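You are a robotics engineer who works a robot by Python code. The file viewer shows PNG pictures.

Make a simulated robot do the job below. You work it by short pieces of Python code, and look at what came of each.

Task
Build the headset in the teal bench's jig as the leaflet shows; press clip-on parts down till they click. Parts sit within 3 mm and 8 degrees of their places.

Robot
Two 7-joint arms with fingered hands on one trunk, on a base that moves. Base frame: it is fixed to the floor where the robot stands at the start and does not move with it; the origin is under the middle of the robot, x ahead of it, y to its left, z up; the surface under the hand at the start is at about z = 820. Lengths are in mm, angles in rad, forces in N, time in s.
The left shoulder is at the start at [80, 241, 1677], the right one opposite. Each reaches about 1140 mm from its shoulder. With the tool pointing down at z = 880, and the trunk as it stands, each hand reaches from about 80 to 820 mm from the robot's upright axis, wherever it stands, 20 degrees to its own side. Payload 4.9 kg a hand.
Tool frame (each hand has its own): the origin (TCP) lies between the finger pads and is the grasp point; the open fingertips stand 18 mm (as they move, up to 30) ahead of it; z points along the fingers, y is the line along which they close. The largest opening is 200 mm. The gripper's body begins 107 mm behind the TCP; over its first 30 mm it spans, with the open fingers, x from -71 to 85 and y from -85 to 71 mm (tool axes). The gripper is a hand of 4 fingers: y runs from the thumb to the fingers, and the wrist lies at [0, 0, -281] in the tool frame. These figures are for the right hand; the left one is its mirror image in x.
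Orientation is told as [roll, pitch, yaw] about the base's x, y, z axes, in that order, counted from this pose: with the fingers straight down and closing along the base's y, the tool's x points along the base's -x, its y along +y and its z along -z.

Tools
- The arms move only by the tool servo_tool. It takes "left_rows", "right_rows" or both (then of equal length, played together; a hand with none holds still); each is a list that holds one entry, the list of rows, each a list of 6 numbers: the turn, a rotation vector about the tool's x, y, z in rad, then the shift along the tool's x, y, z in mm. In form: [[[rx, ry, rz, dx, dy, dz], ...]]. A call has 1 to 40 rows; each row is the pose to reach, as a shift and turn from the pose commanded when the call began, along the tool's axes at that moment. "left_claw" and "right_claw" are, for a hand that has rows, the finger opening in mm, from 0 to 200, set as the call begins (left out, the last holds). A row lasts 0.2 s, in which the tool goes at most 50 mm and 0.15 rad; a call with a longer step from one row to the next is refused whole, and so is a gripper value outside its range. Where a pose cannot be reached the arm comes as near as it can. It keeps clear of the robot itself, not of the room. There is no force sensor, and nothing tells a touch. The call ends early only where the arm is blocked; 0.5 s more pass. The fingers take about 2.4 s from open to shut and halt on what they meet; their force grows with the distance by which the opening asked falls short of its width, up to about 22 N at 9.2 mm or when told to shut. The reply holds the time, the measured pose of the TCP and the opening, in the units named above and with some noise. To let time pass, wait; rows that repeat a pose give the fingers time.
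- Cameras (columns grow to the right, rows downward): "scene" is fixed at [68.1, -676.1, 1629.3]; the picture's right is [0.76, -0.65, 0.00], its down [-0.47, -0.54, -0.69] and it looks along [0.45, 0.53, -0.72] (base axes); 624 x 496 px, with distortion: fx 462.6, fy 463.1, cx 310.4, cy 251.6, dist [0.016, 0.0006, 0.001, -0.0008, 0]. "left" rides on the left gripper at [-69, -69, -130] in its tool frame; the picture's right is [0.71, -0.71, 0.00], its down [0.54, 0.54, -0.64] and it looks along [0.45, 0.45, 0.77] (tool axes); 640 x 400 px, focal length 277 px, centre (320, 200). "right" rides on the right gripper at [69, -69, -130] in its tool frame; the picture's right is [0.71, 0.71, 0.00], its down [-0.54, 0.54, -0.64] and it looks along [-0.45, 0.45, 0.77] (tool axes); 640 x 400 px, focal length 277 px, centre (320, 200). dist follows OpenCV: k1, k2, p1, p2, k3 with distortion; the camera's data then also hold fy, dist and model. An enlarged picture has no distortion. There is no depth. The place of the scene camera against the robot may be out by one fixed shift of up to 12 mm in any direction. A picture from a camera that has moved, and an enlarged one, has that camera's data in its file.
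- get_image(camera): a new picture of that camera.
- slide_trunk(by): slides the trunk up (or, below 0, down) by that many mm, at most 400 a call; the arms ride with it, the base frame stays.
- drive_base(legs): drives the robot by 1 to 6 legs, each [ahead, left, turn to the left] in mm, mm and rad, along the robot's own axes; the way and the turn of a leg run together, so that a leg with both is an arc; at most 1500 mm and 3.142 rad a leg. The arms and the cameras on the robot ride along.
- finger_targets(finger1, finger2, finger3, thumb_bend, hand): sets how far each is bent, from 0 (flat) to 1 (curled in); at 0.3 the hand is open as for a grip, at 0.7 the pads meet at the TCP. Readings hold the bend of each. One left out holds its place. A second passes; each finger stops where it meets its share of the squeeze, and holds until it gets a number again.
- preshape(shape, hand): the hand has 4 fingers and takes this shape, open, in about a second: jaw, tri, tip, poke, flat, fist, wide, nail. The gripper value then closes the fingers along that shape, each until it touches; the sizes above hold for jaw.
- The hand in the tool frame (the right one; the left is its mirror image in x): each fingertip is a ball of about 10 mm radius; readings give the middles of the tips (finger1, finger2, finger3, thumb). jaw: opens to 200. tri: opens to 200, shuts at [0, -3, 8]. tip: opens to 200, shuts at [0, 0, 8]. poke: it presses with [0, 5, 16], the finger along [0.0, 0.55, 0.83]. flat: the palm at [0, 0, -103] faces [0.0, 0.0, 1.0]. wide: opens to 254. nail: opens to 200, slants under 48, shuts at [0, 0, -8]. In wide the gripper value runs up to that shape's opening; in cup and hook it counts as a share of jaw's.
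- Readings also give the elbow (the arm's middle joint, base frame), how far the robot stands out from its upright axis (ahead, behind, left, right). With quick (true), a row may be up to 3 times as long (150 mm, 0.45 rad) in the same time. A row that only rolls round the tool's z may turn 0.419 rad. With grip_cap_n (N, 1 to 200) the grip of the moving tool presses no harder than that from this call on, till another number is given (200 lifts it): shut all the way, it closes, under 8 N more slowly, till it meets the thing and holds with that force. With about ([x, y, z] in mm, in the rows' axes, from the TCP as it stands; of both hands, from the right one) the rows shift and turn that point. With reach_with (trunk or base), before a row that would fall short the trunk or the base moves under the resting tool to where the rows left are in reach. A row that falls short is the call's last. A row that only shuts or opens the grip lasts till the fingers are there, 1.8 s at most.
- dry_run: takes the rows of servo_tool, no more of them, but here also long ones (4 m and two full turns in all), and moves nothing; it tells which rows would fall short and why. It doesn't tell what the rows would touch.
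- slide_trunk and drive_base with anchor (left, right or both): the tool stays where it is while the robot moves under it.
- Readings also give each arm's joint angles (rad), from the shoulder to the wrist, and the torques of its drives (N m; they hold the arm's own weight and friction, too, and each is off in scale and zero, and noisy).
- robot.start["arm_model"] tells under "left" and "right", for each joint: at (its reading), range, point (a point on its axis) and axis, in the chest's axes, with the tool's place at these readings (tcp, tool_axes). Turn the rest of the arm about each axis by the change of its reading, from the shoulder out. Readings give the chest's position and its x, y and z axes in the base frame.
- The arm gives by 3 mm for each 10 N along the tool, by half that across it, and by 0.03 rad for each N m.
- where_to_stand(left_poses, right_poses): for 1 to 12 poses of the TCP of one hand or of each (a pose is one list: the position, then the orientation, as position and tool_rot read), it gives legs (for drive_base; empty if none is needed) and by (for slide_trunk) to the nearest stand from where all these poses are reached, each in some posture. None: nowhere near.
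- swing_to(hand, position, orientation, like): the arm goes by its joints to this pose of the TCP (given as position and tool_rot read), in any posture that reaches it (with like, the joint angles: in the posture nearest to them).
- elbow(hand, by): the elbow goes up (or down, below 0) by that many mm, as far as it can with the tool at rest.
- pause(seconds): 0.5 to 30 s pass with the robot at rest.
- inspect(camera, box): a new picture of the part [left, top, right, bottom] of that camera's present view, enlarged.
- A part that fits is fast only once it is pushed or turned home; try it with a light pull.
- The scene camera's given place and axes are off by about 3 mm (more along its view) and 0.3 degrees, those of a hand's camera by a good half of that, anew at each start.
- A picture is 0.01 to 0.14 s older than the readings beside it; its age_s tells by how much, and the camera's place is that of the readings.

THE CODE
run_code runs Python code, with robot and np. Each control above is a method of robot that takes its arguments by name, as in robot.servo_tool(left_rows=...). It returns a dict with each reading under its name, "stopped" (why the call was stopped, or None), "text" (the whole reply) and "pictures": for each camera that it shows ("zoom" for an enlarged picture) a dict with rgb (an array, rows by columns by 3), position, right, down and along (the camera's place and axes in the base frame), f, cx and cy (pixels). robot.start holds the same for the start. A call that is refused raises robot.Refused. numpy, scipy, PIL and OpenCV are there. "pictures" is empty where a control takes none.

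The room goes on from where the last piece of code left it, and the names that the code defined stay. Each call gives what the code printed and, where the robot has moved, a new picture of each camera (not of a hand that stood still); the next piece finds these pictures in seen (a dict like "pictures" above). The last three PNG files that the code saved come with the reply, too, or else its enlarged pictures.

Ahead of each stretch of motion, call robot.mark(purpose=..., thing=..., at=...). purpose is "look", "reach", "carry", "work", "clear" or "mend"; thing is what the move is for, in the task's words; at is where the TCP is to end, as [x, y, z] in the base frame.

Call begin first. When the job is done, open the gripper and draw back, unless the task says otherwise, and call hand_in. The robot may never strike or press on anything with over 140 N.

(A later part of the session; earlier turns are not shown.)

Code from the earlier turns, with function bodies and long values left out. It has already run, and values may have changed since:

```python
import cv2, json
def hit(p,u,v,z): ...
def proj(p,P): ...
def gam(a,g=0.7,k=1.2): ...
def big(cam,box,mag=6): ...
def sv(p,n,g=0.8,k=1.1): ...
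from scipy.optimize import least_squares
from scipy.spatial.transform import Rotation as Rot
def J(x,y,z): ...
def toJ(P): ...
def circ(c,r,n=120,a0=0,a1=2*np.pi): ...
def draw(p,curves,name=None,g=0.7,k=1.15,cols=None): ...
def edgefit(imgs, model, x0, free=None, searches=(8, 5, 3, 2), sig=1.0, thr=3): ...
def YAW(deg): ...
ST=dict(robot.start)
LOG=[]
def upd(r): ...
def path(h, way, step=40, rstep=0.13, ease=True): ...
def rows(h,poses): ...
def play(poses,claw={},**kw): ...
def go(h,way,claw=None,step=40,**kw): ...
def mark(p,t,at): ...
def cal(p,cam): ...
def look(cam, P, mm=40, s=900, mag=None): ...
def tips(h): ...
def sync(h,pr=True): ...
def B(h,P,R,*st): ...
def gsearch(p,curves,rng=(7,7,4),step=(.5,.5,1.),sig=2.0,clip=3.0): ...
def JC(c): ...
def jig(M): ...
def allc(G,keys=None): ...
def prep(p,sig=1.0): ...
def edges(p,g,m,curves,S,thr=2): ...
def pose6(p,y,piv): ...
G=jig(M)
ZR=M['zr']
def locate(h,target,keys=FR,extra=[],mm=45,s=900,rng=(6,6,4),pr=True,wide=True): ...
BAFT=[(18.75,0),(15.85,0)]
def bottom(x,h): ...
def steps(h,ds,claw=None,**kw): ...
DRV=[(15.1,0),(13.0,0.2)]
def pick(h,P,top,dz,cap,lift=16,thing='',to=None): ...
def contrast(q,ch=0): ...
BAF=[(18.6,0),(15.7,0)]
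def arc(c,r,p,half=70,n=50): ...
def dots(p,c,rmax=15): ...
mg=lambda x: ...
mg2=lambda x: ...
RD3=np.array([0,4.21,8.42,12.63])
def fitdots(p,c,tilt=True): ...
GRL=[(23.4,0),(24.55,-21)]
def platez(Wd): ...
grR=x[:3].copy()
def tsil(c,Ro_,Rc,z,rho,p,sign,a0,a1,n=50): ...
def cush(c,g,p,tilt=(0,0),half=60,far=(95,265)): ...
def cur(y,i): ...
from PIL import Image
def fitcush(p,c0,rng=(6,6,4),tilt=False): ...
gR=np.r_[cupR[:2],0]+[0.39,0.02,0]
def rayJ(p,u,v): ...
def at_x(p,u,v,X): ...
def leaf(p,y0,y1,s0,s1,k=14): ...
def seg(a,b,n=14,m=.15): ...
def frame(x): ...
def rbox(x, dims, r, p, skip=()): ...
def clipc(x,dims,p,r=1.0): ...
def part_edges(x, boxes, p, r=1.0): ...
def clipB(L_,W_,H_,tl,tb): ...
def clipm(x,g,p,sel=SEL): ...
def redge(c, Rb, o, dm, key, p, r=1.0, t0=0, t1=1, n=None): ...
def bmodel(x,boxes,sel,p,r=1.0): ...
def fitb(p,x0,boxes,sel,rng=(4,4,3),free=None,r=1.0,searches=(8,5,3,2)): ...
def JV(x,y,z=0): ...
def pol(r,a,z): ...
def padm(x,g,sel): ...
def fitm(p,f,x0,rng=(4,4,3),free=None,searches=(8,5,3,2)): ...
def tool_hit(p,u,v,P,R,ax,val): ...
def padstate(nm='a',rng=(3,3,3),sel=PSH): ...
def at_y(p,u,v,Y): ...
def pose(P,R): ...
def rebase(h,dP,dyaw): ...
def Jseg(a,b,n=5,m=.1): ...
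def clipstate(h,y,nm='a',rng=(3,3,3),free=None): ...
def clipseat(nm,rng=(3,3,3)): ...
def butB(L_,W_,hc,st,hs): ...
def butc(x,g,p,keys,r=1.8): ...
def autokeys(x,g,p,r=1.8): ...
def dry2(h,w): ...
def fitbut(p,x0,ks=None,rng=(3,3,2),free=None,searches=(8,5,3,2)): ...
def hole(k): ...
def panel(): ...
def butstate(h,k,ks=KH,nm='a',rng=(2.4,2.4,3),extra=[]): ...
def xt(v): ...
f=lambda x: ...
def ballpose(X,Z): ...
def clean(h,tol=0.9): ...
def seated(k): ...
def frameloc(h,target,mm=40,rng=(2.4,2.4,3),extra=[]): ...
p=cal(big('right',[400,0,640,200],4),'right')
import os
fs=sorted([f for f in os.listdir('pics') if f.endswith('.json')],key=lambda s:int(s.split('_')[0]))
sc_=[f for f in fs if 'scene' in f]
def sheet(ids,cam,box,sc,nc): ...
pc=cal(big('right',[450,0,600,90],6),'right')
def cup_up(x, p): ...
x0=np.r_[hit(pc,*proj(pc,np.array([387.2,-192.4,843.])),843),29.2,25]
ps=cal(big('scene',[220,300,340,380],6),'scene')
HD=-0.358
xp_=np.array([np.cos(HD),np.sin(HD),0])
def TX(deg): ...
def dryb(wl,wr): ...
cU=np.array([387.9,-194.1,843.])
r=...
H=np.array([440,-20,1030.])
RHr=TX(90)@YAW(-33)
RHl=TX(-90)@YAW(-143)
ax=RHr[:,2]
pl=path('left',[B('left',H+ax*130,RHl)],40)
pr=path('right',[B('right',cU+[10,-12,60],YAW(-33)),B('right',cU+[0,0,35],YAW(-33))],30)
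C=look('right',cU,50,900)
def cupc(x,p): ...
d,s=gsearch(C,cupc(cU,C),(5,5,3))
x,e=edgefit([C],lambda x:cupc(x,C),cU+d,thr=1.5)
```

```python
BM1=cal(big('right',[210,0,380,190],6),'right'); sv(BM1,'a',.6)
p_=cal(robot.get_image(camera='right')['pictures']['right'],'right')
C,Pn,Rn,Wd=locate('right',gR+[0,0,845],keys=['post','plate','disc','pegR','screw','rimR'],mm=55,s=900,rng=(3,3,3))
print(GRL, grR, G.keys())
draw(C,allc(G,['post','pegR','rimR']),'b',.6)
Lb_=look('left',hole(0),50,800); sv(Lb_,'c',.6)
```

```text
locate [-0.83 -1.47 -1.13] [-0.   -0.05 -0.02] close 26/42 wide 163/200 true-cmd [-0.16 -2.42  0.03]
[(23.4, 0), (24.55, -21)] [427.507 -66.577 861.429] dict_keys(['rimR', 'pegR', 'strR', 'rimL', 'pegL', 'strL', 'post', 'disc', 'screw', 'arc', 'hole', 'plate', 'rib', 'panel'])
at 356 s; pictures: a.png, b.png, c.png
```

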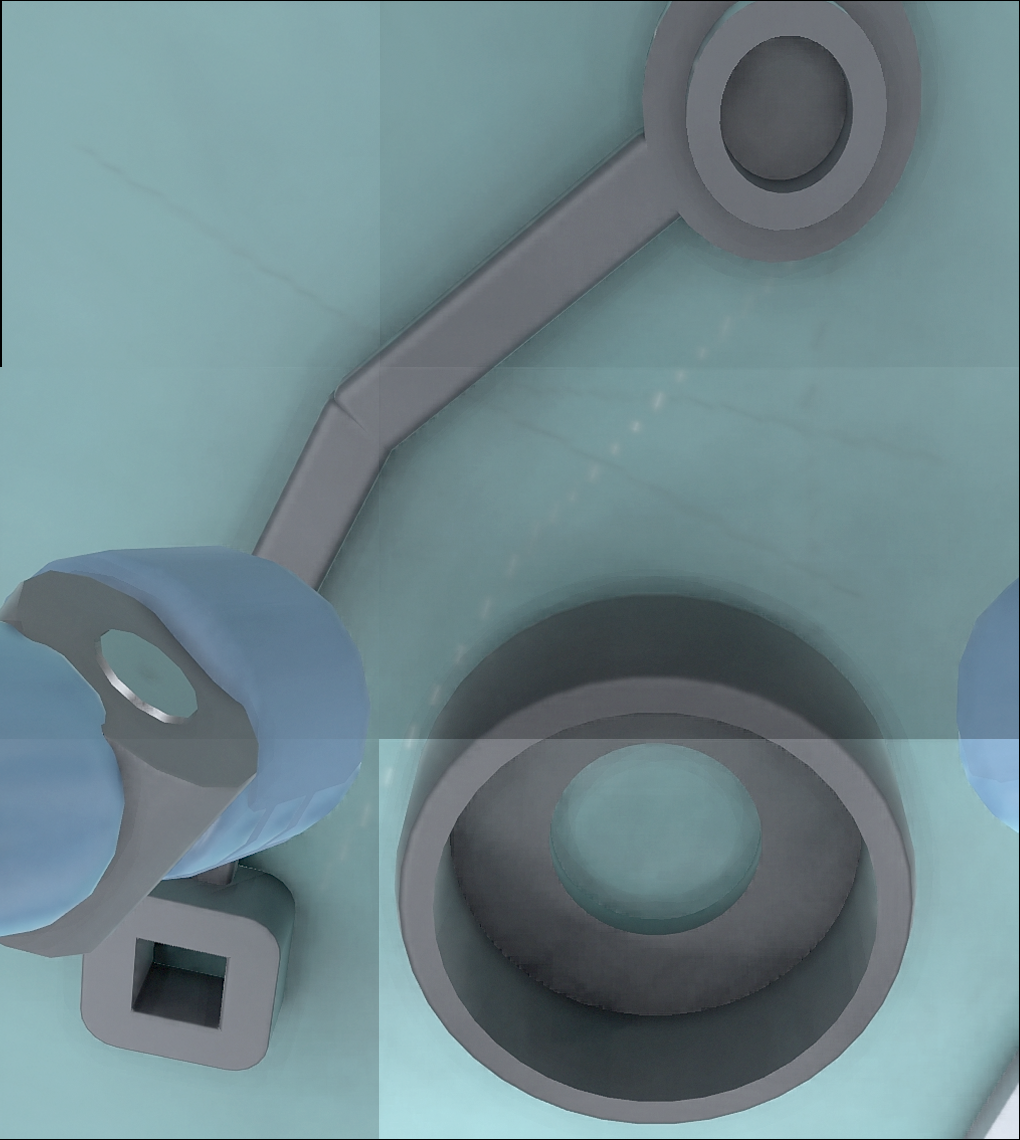

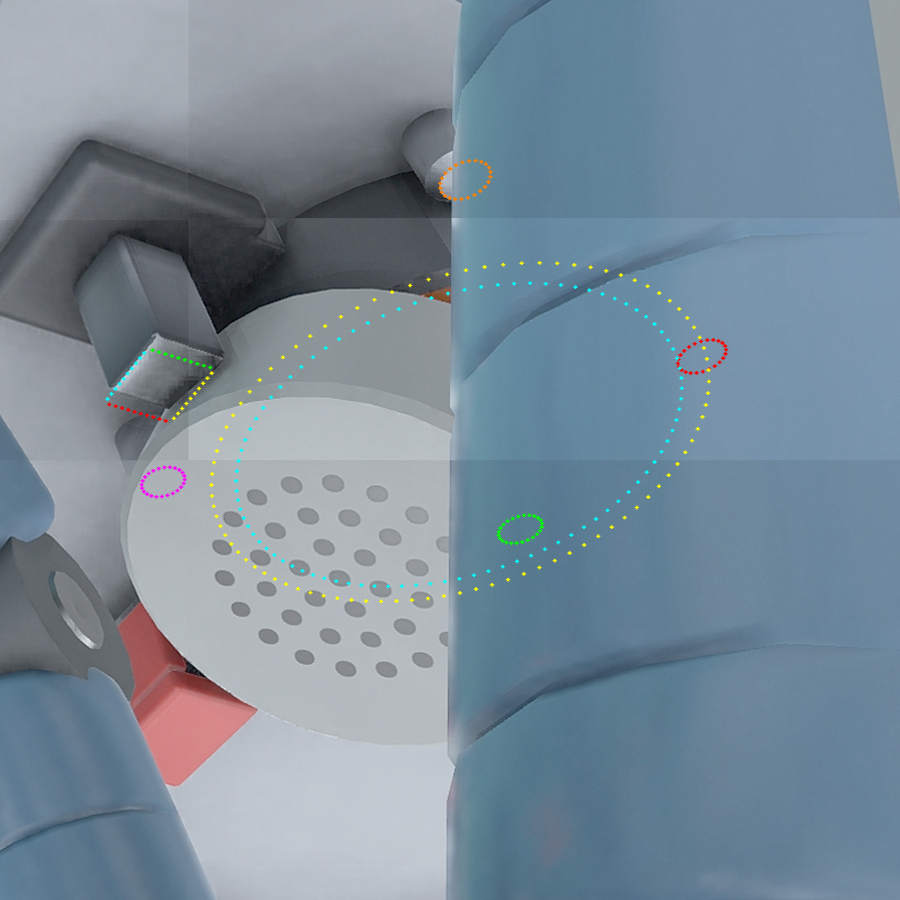

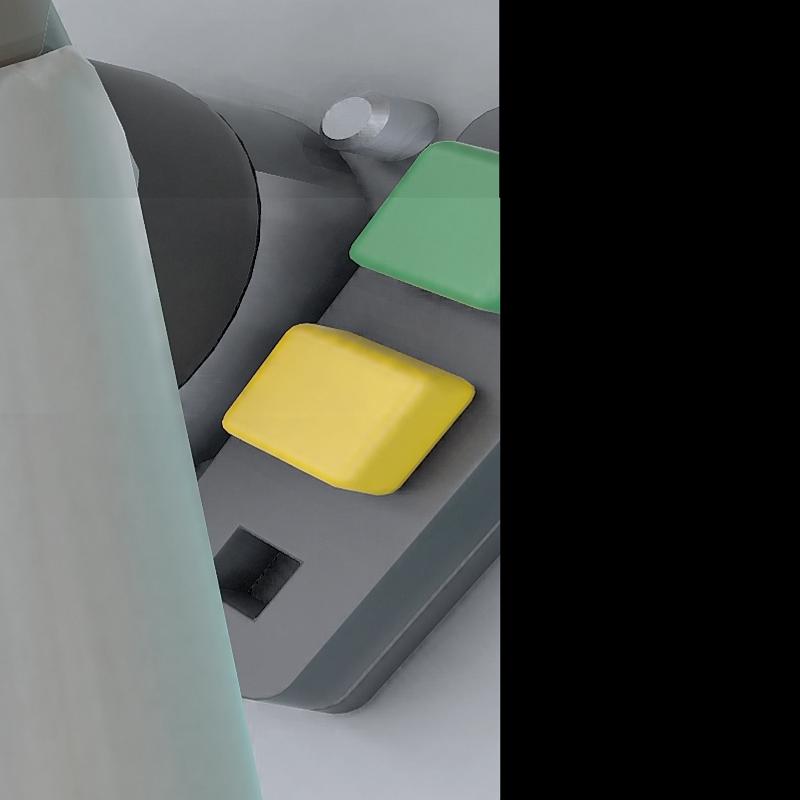

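```python
draw(C,[circ(grR,23.4),circ(grR+[0,0,-1.2],24.55),circ(grR+[0,0,-17.2],24.55)]+allc(G,['post']),'a',.6)
print(G['post'][0][[0,-1]],[toJ(c.mean(0)).round(1) for c in G['post']])
f=lambda x:[circ(x[:3],23.4,120)[(lambda uv:uv[:,0]<440)(proj(C,circ(grR,23.4,120)))]]
x,e=edgefit([C],f,grR,free=[0,1,2],thr=1.0,searches=(14,8,5,3)); print(x-grR,e)
x,e=edgefit([C],f,grR,free=[0,1],thr=1.0,searches=(14,8,5,3)); print(x-grR,e)
draw(Wd,allc(G,['plate','disc','screw','arc','strR','panel']),'b',.6)
```

```text
[[ 425.067 -114.654  848.06 ]
 [ 426.141 -107.064  848.06 ]] [array([ -10.5, -104.3,  848.1]), array([ -19.5, -104.3,  848.1]), array([-15. , -99.8, 848.1]), array([ -15. , -108.8,  848.1])]
[ 1.569  1.373 -2.651] (0.99, 9, 17)
[-0.923 -0.592  0.   ] (0.89, 8, 16)
at 356 s; pictures: a.png, b.png
```

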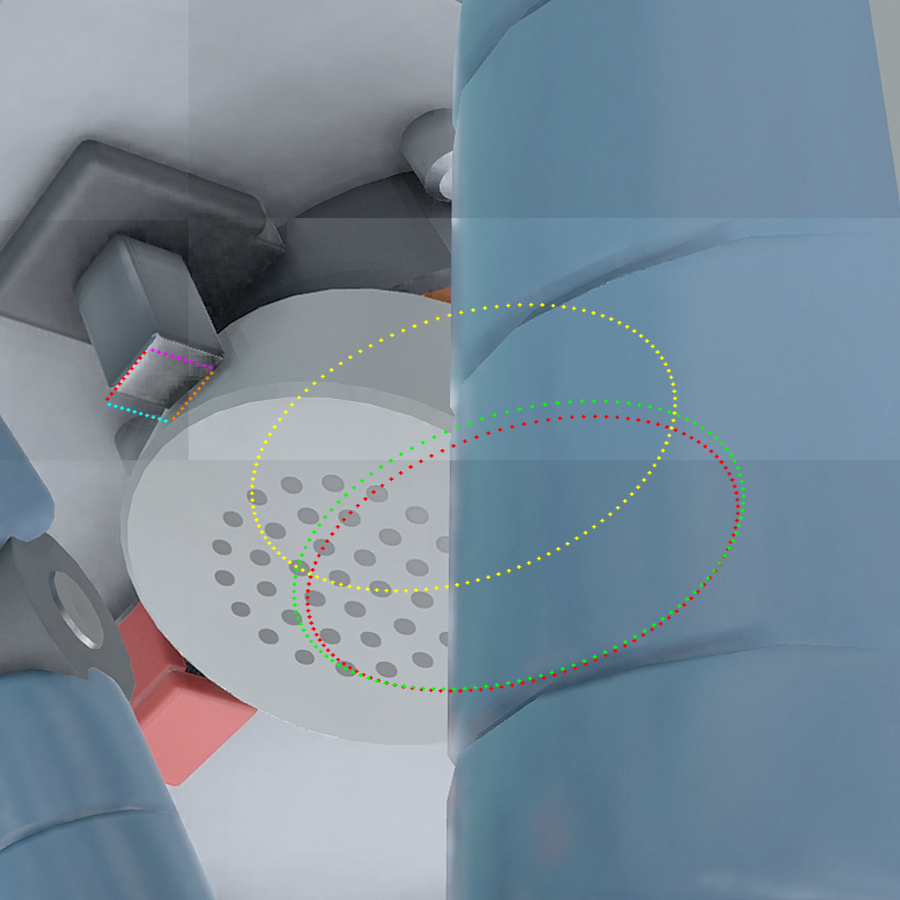

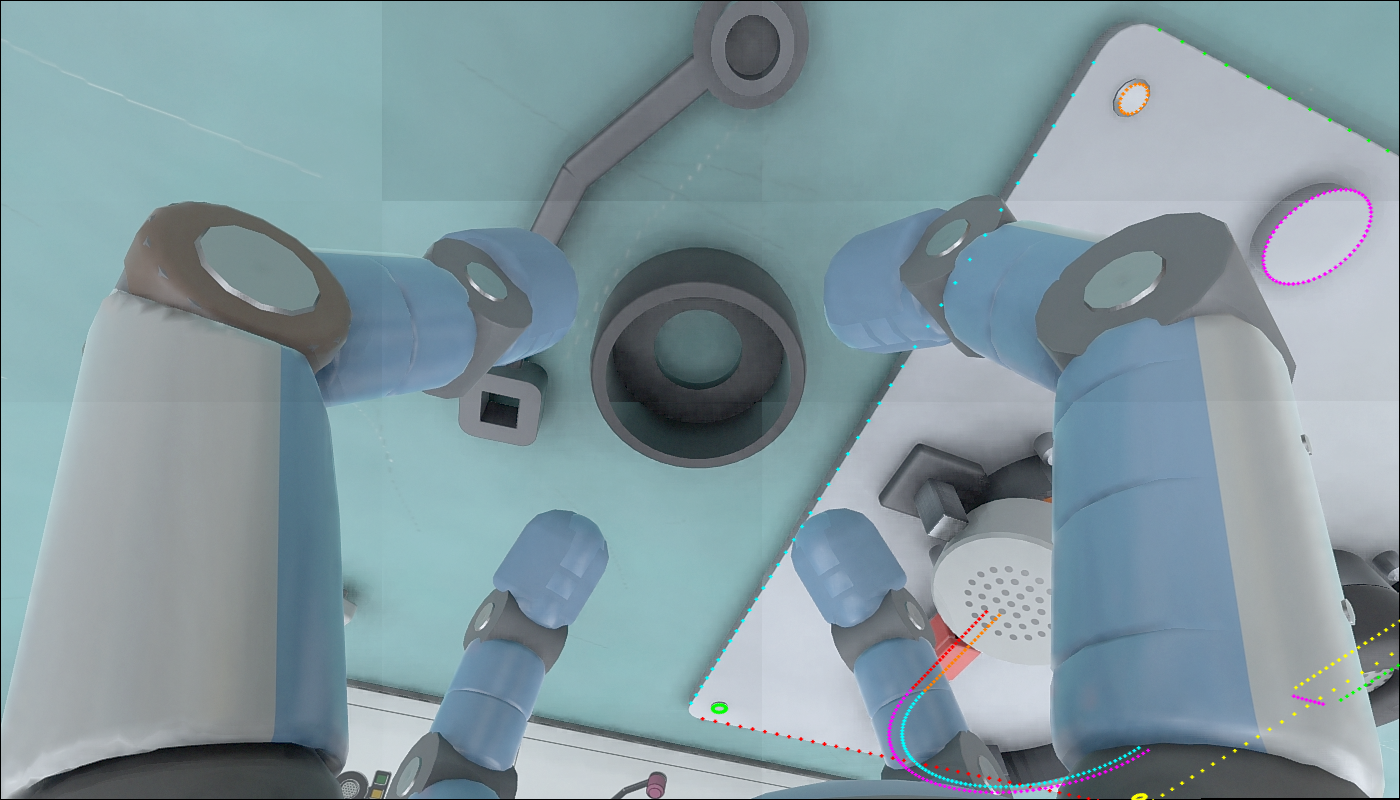

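```python
print(BAF,DRV,RD3,BAFT)
# dots in this picture
g=cv2.GaussianBlur(C['rgb'].mean(-1).astype(np.float32),(0,0),1.0)
def circT(x,r,dz,n=100,a0=0,a1=360):
    Rb=Rot.from_rotvec([x[3],x[4],0]).as_matrix(); return x[:3]+circ([0,0,dz],r,n,np.radians(a0),np.radians(a1))@Rb.T
ptsC=[(128,520),(140,470),(180,427),(240,403),(320,398),(400,411),(445,428),(135,575),(165,630),(215,683),(280,722),(350,742),(420,743)]
ptsP=[(735,530),(728,545),(740,485),(790,445),(870,421),(945,420)]
p0_=p # earlier enlarged picture
def dist(pic,pts,curve):
    uv=proj(pic,curve); return np.array([np.min(np.linalg.norm(uv-np.array(q),axis=1)) for q in pts])
ptsP=[(755,575),(770,530),(820,475),(880,440),(940,423),(770,615),(820,655),(900,669),(950,667)]
best=None
for tx in(-.4,0,.4):
  for ty in(-.4,0,.4):
    r=least_squares(lambda x:np.r_[dist(C,ptsC,circT(x,23.4,0,1500)),dist(p0_,ptsP,circT(x,23.4,0,1500))*.5],np.r_[grR+[0,-10,3],tx,ty],diff_step=None,x_scale=[1,1,1,.03,.03],jac='3-point')
    if best is None or r.cost<best.cost: best=r
xG=best.x; print(toJ(xG[:3]),np.degrees(xG[3:]),best.cost)
draw(C,[circT(xG,23.4,0),circT(xG,24.55,-1.2),circT(xG,24.55,-17.2)],'a',.6); draw(p0_,[circT(xG,23.4,0),circT(xG,24.55,-1.2),circT(xG,24.55,-17.2)],'b',.6)
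```

```text
[(18.6, 0), (15.7, 0)] [(15.1, 0), (13.0, 0.2)] [ 0.    4.21  8.42 12.63] [(18.75, 0), (15.85, 0)]
[-12.24  -85.825 869.341] [32.589  2.574] 130.8564393176006
at 356 s; pictures: a.png, b.png
```

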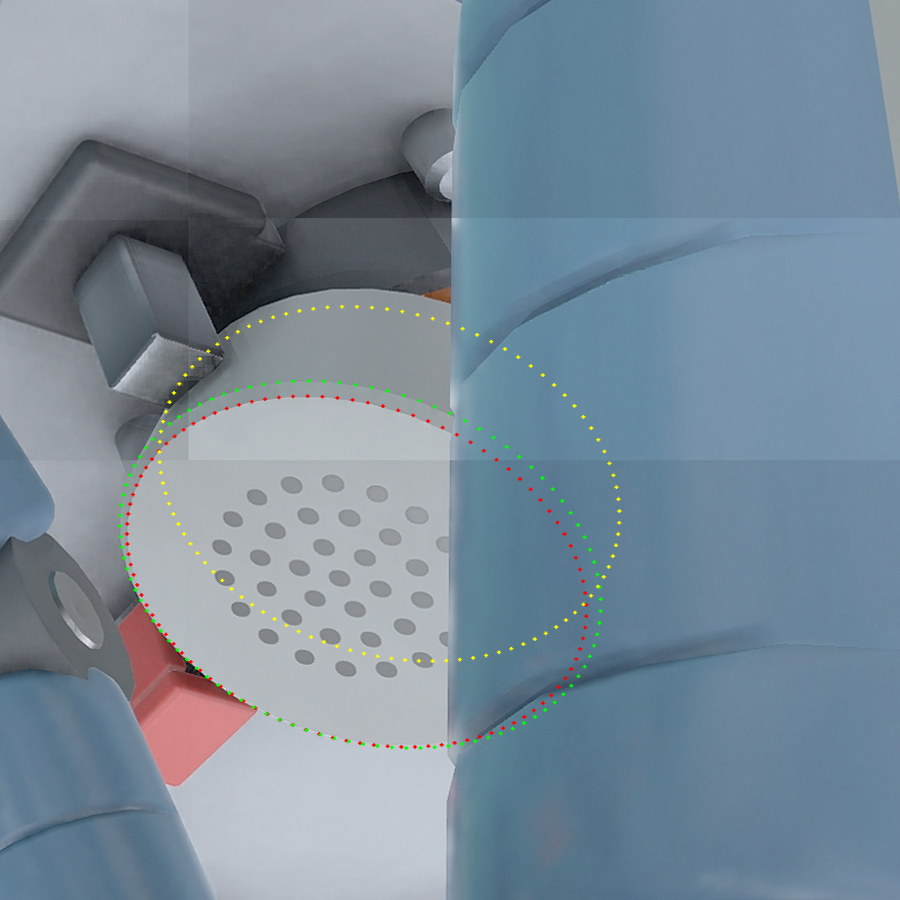

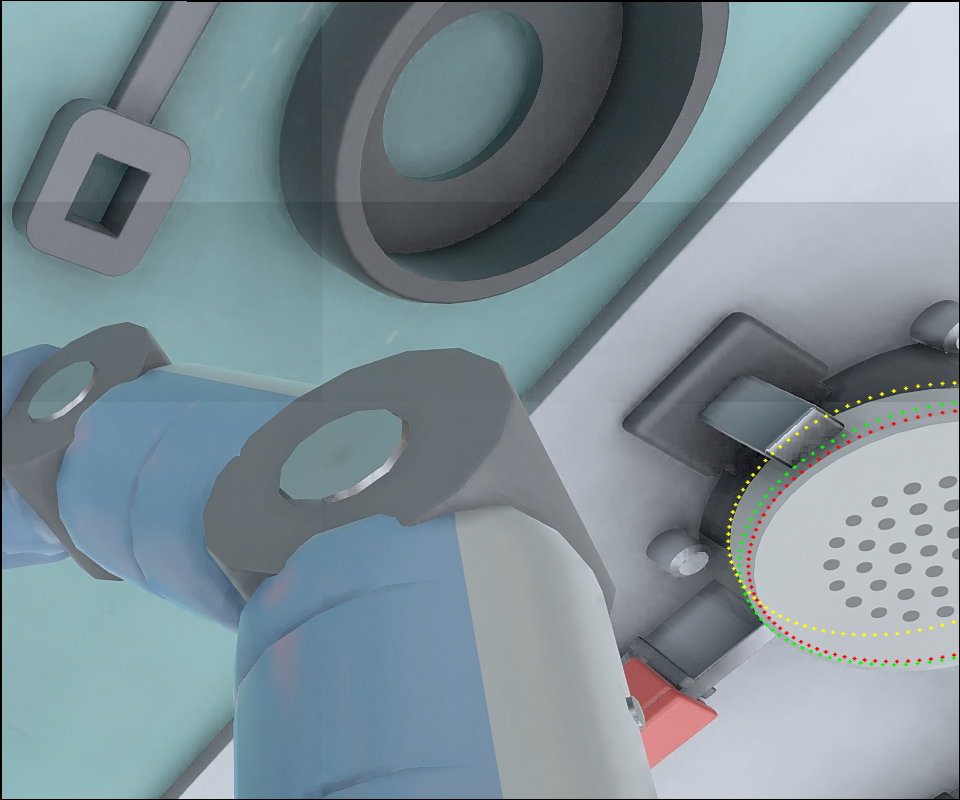

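```python
idl=[f.split('_')[0] for f in fs if 'left' in f and 2226<=int(f.split('_')[0])<=2400]
print(idl)
Image.fromarray(sheet(['2250','2271','2312','2332'],'left',(0,0,320,400),2,2)).save('a.png')
pL=cal(big('left',[400,60,640,260],4),'left'); draw(pL,[circT(xG,23.4,0),circT(xG,24.55,-17.2),circ(gR+[0,0,ZR],29)],'b',.6)
print(toJ(pL['position']))
ids2=[f.split('_')[0] for f in fs if ('left' in f or 'right' in f) and 700<=int(f.split('_')[0])<=1290 and f.split('_')[0] in [s.split('_')[0] for s in sc_]]
T=[]
for i in ids2:
    for cam in('left','right'):
        if os.path.exists(f'pics/{i}_{cam}.png'):
            a=np.array(Image.open(f'pics/{i}_{cam}.png').convert('RGB'))[90:250,240:400]; a=gam(a,.7,1.1).copy(); cv2.putText(a,i+cam[0],(2,14),cv2.FONT_HERSHEY_SIMPLEX,.5,(255,255,0),1); T.append(a)
while len(T)%9: T.append(T[0]*0)
Image.fromarray(np.vstack([np.hstack(T[i:i+9]) for i in range(0,len(T),9)])).save('c.png')
```

```text
['2230', '2231', '2232', '2241', '2245', '2246', '2247', '2250', '2252', '2253', '2254', '2255', '2271', '2273', '2274', '2275', '2276', '2293', '2294', '2295', '2296', '2312', '2315', '2316', '2317', '2318', '2332', '2334', '2335', '2336', '2337', '2353', '2357']
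[ -46.614  263.938 1052.205]
at 356 s; pictures: a.png, b.png, c.png
```

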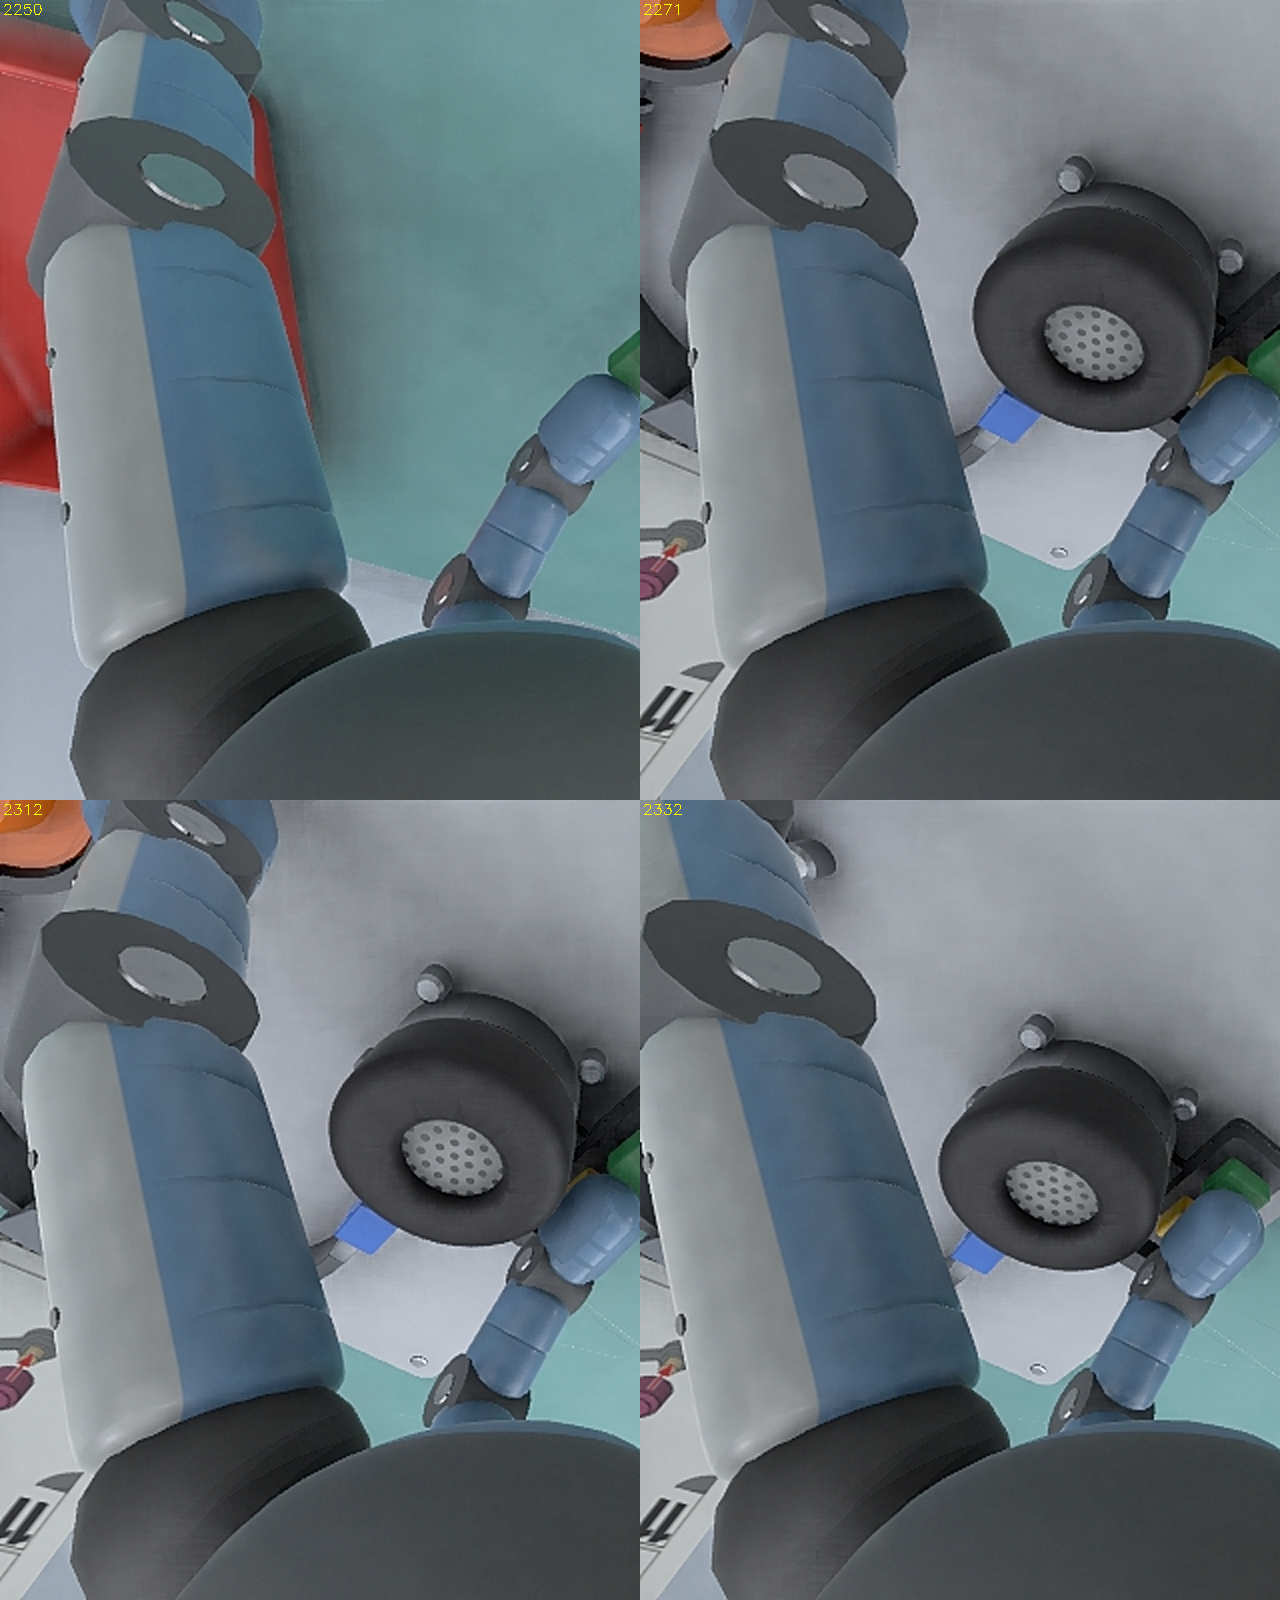

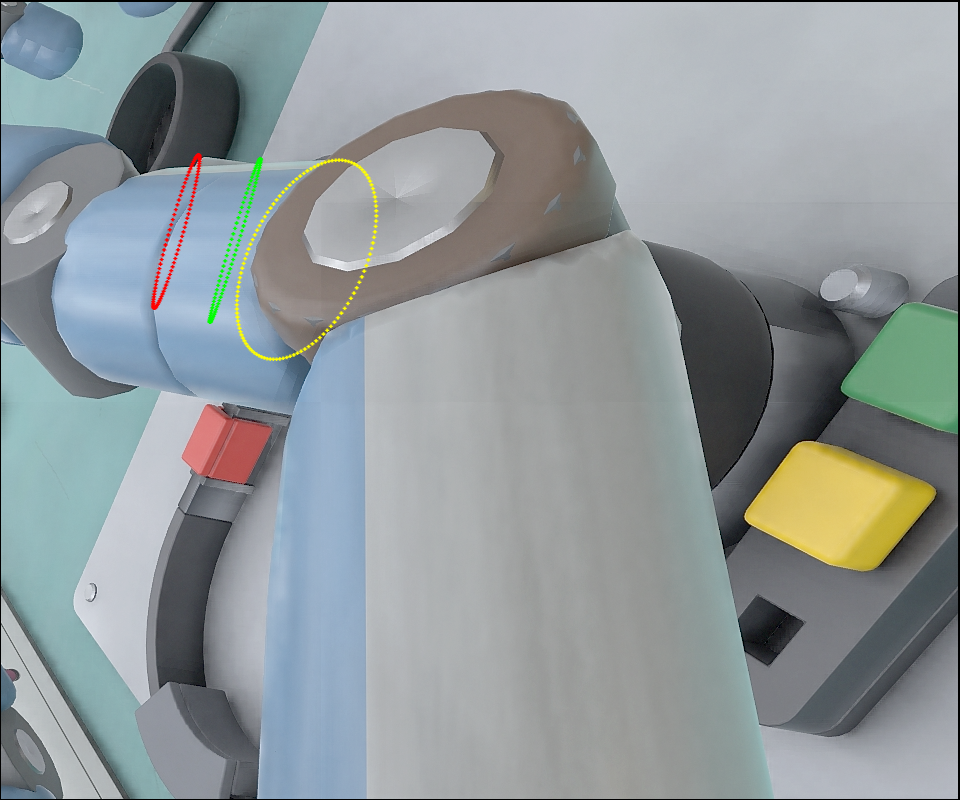

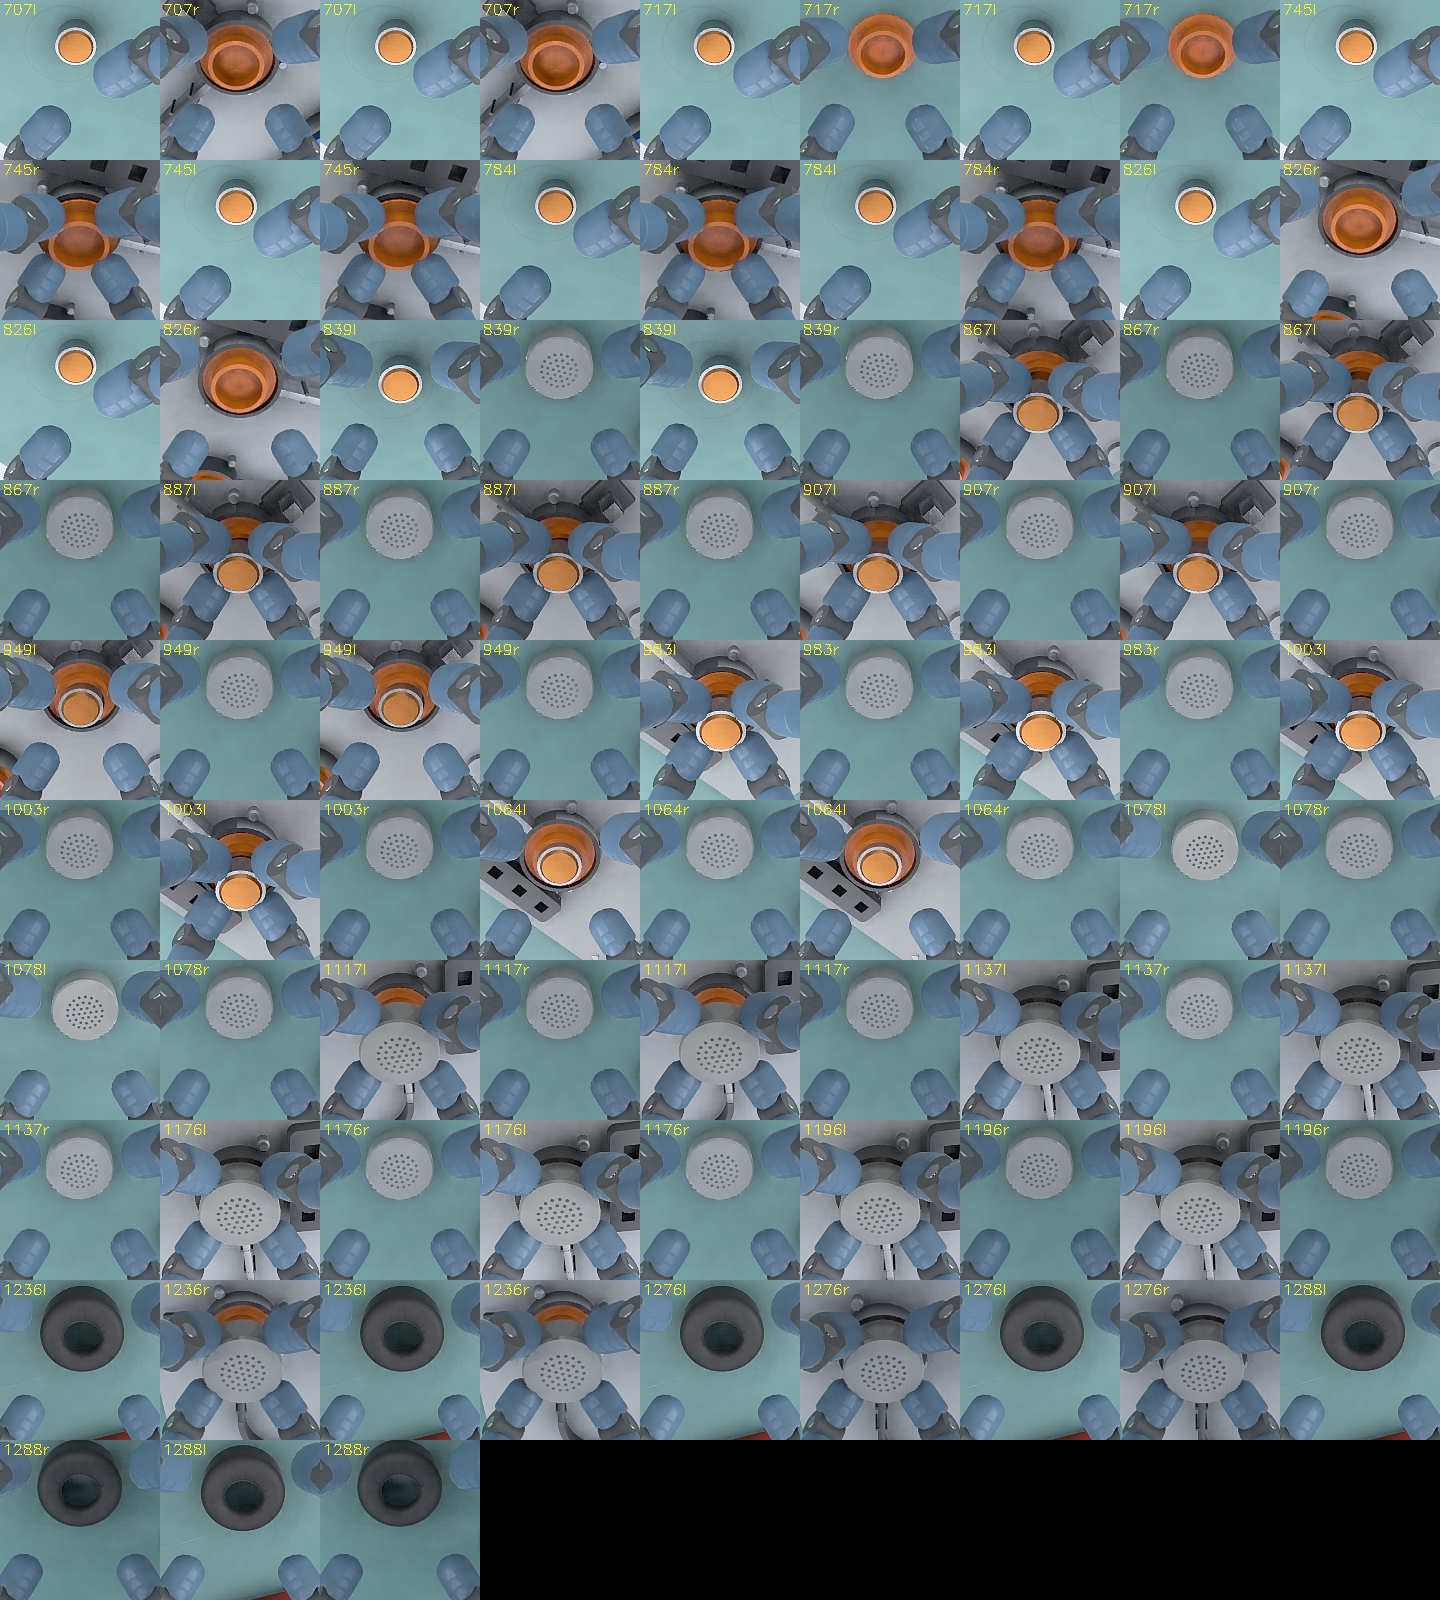

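```python
for l in LOG:
    if 138<l['t']<187:
        print(l['t'],'R',np.round(toJ(np.array(l['right_position'])),1),np.degrees(l['right_tool_rot']).round(0),l['right_width'],'L',np.round(toJ(np.array(l['left_position'])),1),np.degrees(l['left_tool_rot']).round(0),l['left_width'])
Image.fromarray(sheet(['949','1064'],'left',(250,90,390,230),6,2)).save('a.png')
```

```text
141.0 R [ 181.  -491.4  890.3] [ -0.   0. -90.] 68.4 L [-15.  -60.9 877.5] [-0. -0. -8.] 21.6
141.9 R [ 181.1 -491.1  890.4] [ -0.   0. -90.] 68.4 L [-14.2 -62.  872.3] [-0. -0. -8.] 21.9
143.0 R [ 180.8 -491.1  890.6] [ -0.   0. -90.] 68.4 L [-14.2 -61.7 869.2] [-0. -0. -8.] 21.9
143.9 R [ 181.8 -490.4  890.6] [ -0.   0. -90.] 68.4 L [-13.2 -62.4 868.5] [-0. -0. -8.] 30.5
144.6 R [ 181.8 -490.4  890.6] [ -0.   0. -90.] 68.4 L [-15.3 -61.  881.8] [-0. -0. -8.] 42.5
145.4 R [ 181.9 -490.3  890.5] [ -0.   0. -90.] 68.4 L [-14.1 -58.7 881.5] [-0. -0. -8.] 13.2
146.7 R [ 181.5 -490.2  890.5] [ -0.   0. -90.] 68.4 L [-13.8 -59.8 876.8] [-0. -0. -8.] 12.2
147.6 R [ 181.6 -490.4  890.9] [ -0.   0. -90.] 68.4 L [-14.5 -58.2 888.3] [-0. -0. -8.] 51.9
149.9 R [ 181.9 -490.1  890.6] [ -0.   0. -90.] 68.4 L [ 22.8 206.  874.3] [-0. -0. -8.] 52.4
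151.5 R [ 181.8 -490.3  890.6] [ -0.   0. -90.] 68.4 L [ 20.4 206.  841.6] [-0. -0. -8.] 52.4
153.2 R [ 181.9 -490.3  890.5] [ -0.   0. -90.] 68.4 L [ 20.6 205.9 841.1] [-0. -0. -8.] 25.4
154.1 R [ 181.8 -490.3  890.5] [ -0.   0. -90.] 68.4 L [ 20.  205.9 857.9] [-0. -0. -8.] 25.4
156.4 R [ 181.8 -490.3  890.5] [ -0.   0. -90.] 68.4 L [-14.7  60.8 877.9] [-0. -0. -8.] 25.4
157.1 R [ 181.8 -490.3  890.6] [ -0.   0. -90.] 68.4 L [-16.4  60.6 873.2] [-0. -0. -8.] 25.5
158.3 R [ 181.6 -490.4  890.6] [ -0.   0. -90.] 68.4 L [-15.2  61.8 869.1] [-0. -0. -8.] 25.7
159.1 R [ 181.8 -490.3  890.5] [ -0.   0. -90.] 68.4 L [-17.7  59.8 869. ] [-0. -0. -8.] 30.7
159.7 R [ 181.8 -490.4  890.6] [ -0.   0. -90.] 68.4 L [-16.5  59.8 883.3] [-0. -0. -8.] 41.9
160.3 R [ 181.9 -490.3  890.5] [ -0.   0. -90.] 68.4 L [-14.8  60.5 882.6] [-0. -0. -8.] 17.2
161.2 R [ 179.3 -490.6  890.3] [ -0.   0. -90.] 68.4 L [-14.6  59.9 877.3] [-0. -0. -8.] 12.8
162.1 R [ 179.8 -490.8  890.4] [ -0.   0. -90.] 68.4 L [-14.8  59.7 890. ] [-0. -0. -8.] 66.8
166.7 R [ 180.5 -491.3  889.8] [ -0.   0. -90.] 68.4 L [189.1 162.2 891.7] [  -0.   -0. -150.] 68.5
168.7 R [ 180.4 -491.3  889.9] [ -0.   0. -90.] 68.4 L [188.5 165.7 844.5] [  -0.   -0. -150.] 68.5
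170.4 R [ 180.4 -491.3  889.9] [ -0.   0. -90.] 68.4 L [188.7 165.5 844.5] [  -0.   -0. -150.] 41.9
171.4 R [ 180.4 -491.3  889.9] [ -0.   0. -90.] 68.4 L [187.3 165.8 861.4] [  -0.   -0. -150.] 41.8
174.0 R [ 179.9 -490.1  890.5] [ -0.   0. -90.] 68.4 L [-16.6  62.9 886.8] [  -0.   -0. -150.] 42.0
175.7 R [ 180.  -489.8  890.6] [ -0.   0. -90.] 68.4 L [-16.1  63.  865.4] [  -0.   -0. -150.] 42.7
176.2 R [ 179.9 -489.8  890.5] [ -0.   0. -90.] 68.4 L [-16.   62.9 864.9] [   0.   -0. -150.] 43.0
176.9 R [ 179.8 -489.8  890.4] [ -0.   0. -90.] 68.4 L [-15.4  61.2 864.8] [   0.   -0. -150.] 43.4
177.8 R [ 181.4 -490.7  890.1] [ -0.   0. -90.] 68.4 L [-14.4  61.6 866.9] [  -0.   -0. -150.] 43.1
178.3 R [ 181.2 -490.5  890.2] [ -0.   0. -90.] 68.4 L [-15.6  62.2 864.1] [   0.    0. -150.] 43.1
179.7 R [ 181.2 -490.7  890. ] [ -0.   0. -90.] 68.4 L [-15.2  61.7 863.7] [   0.    0. -150.] 83.3
182.3 R [ 181.2 -490.7  890. ] [ -0.   0. -90.] 68.4 L [115.  289.2 885. ] [   0.   -0. -150.] 83.3
184.1 R [ 179.8 -490.4  845.7] [ -0.   0. -90.] 68.4 L [115.  288.1 885.3] [   0.    0. -150.] 83.3
185.6 R [ 179.7 -490.4  845.9] [ -0.   0. -90.] 44.9 L [115.  288.1 885.3] [   0.    0. -150.] 83.3
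186.5 R [ 178.8 -489.4  862.3] [ -0.   0. -90.] 44.6 L [114.9 288.2 885.3] [   0.    0. -150.] 83.3
at 356 s; pictures: a.png
```

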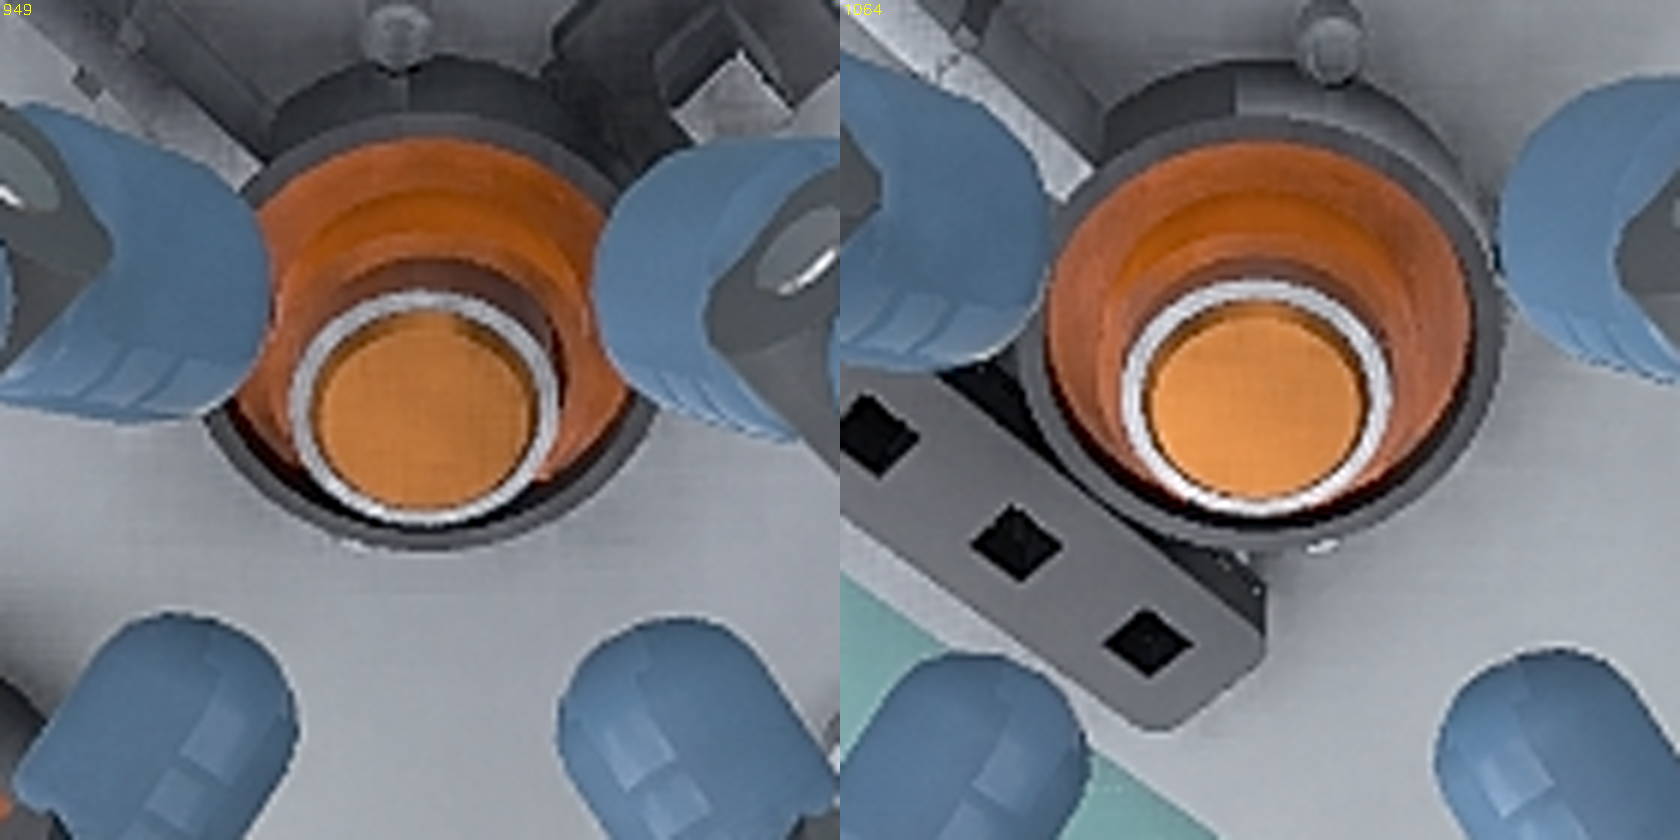

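```python
RG_=Rot.from_rotvec([xG[3],xG[4],0]).as_matrix(); nG=RG_[:,2]; RgR=RG_@YAW(-53)
w=[B('right',[398,-160,905],Rot.from_rotvec(np.array([xG[3],xG[4],0])*.45).as_matrix()@YAW(-42)),B('right',xG[:3]+nG*34,RgR)]
dry2('right',w+[B('right',xG[:3]+nG*4,RgR)])
mark('mend','right grille',xG[:3]+nG*34)
go('right',w,claw=70,step=25)
P,R=sync('right')
Cg=look('right',xG[:3],50,1000)
def grc(x,p):
    Rb=Rot.from_rotvec([x[3],x[4],0]).as_matrix(); o=Rb.T@(p['position']-x[:3]); az=np.degrees(np.arctan2(o[1],o[0]))
    return [circT(x,23.4,0,100),circT(x,24.55,-22,40,az-50,az+50)]
d,s=gsearch(Cg,grc(xG,Cg),(5,5,4)); x,e=edgefit([Cg],lambda x:grc(x,Cg),xG+np.r_[d,0,0],thr=1.0); print(toJ(x[:3]),np.degrees(x[3:]),e)
draw(Cg,grc(x,Cg),'a',.8)
```

```text
every row is in reach
right fingertips at the last pose, as now bent (base frame): [[396.0, -56.0, 891.0], [467.0, -64.0, 882.0], [457.0, -124.0, 844.0], [386.0, -115.0, 853.0]]
right t 357.2 pos [ 429.1 -109.9  900.3] rot [ 18.91  27.5  -48.41] err [0.7 1.  1.8] [0.23 0.34 0.01] w 70.8 stop None
right now [ 429.16 -110.52  899.1 ] [ 18.94  27.49 -48.45] off [0.75 0.41 0.65] [ 0.25  0.31 -0.04] 0
[-10.613 -82.134 868.384] [32.81   2.402] (0.22, 117, 122)
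at 357 s; pictures: scene, right, a.png
```

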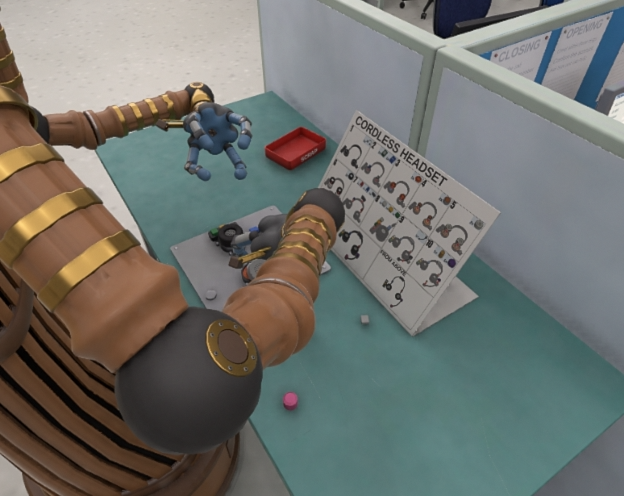

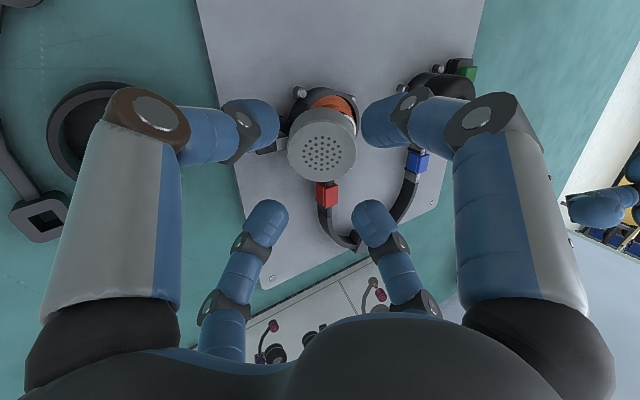

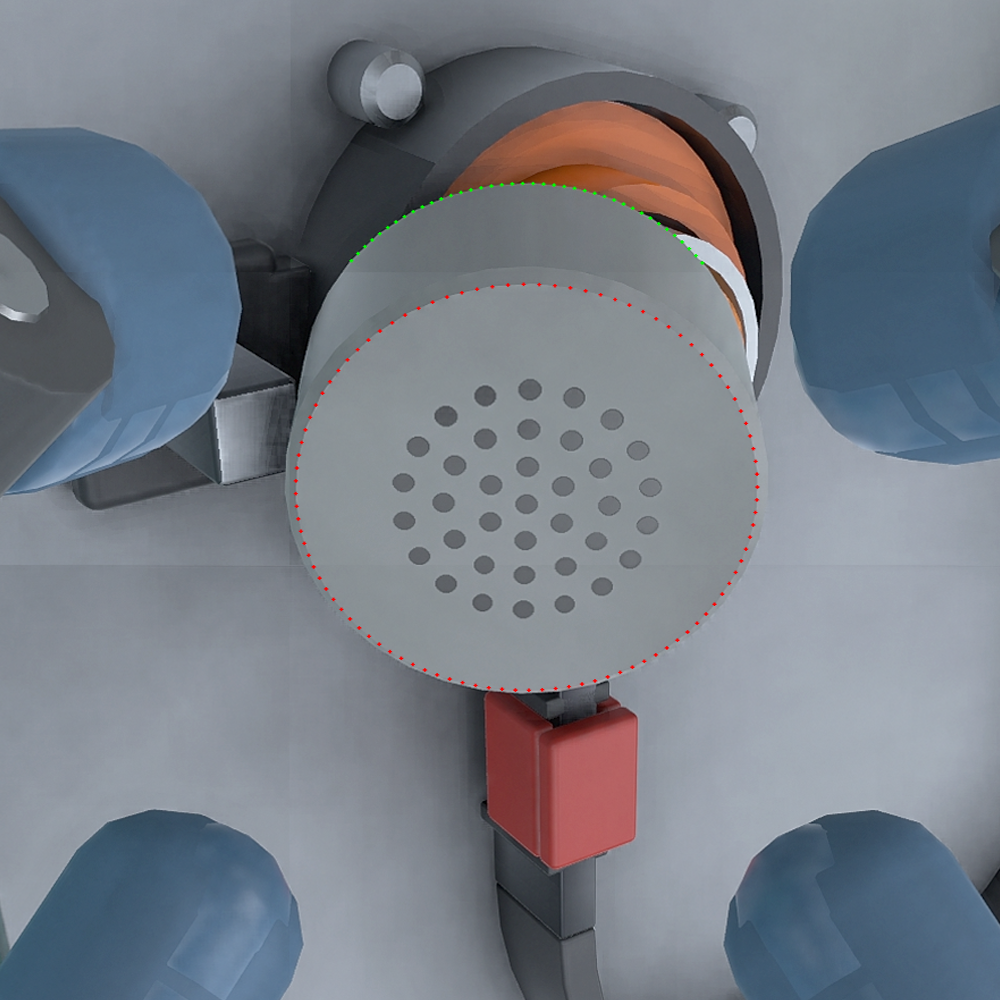

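```python
xG2=x.copy(); Pg_=P.copy()
C,Pn,Rn,Wd=locate('right',gR+[0,0,850],keys=['post','plate','disc','pegR','screw','rimR','strR','arc','strL'],mm=45,s=1000,rng=(4,4,4))
g0_=np.r_[gR[:2],0]
draw(C,allc(G,['post','pegR','rimR'])+[circ(g0_+[0,0,839.4],25.2),circ(g0_+[0,0,849.5],18.75),circ(g0_+[0,0,858.5],15.1)],'a',.8)
print(platez(Wd))
```

```text
locate [-0.5  -1.52 -1.64] [ 0.09 -0.43  0.4 ] close 50/67 wide 213/285 true-cmd [ 0.19 -1.18 -1.05]
(array([ 0.21,  0.5 , -0.75]), (0.55, 90, 128))
at 357 s; pictures: a.png
```

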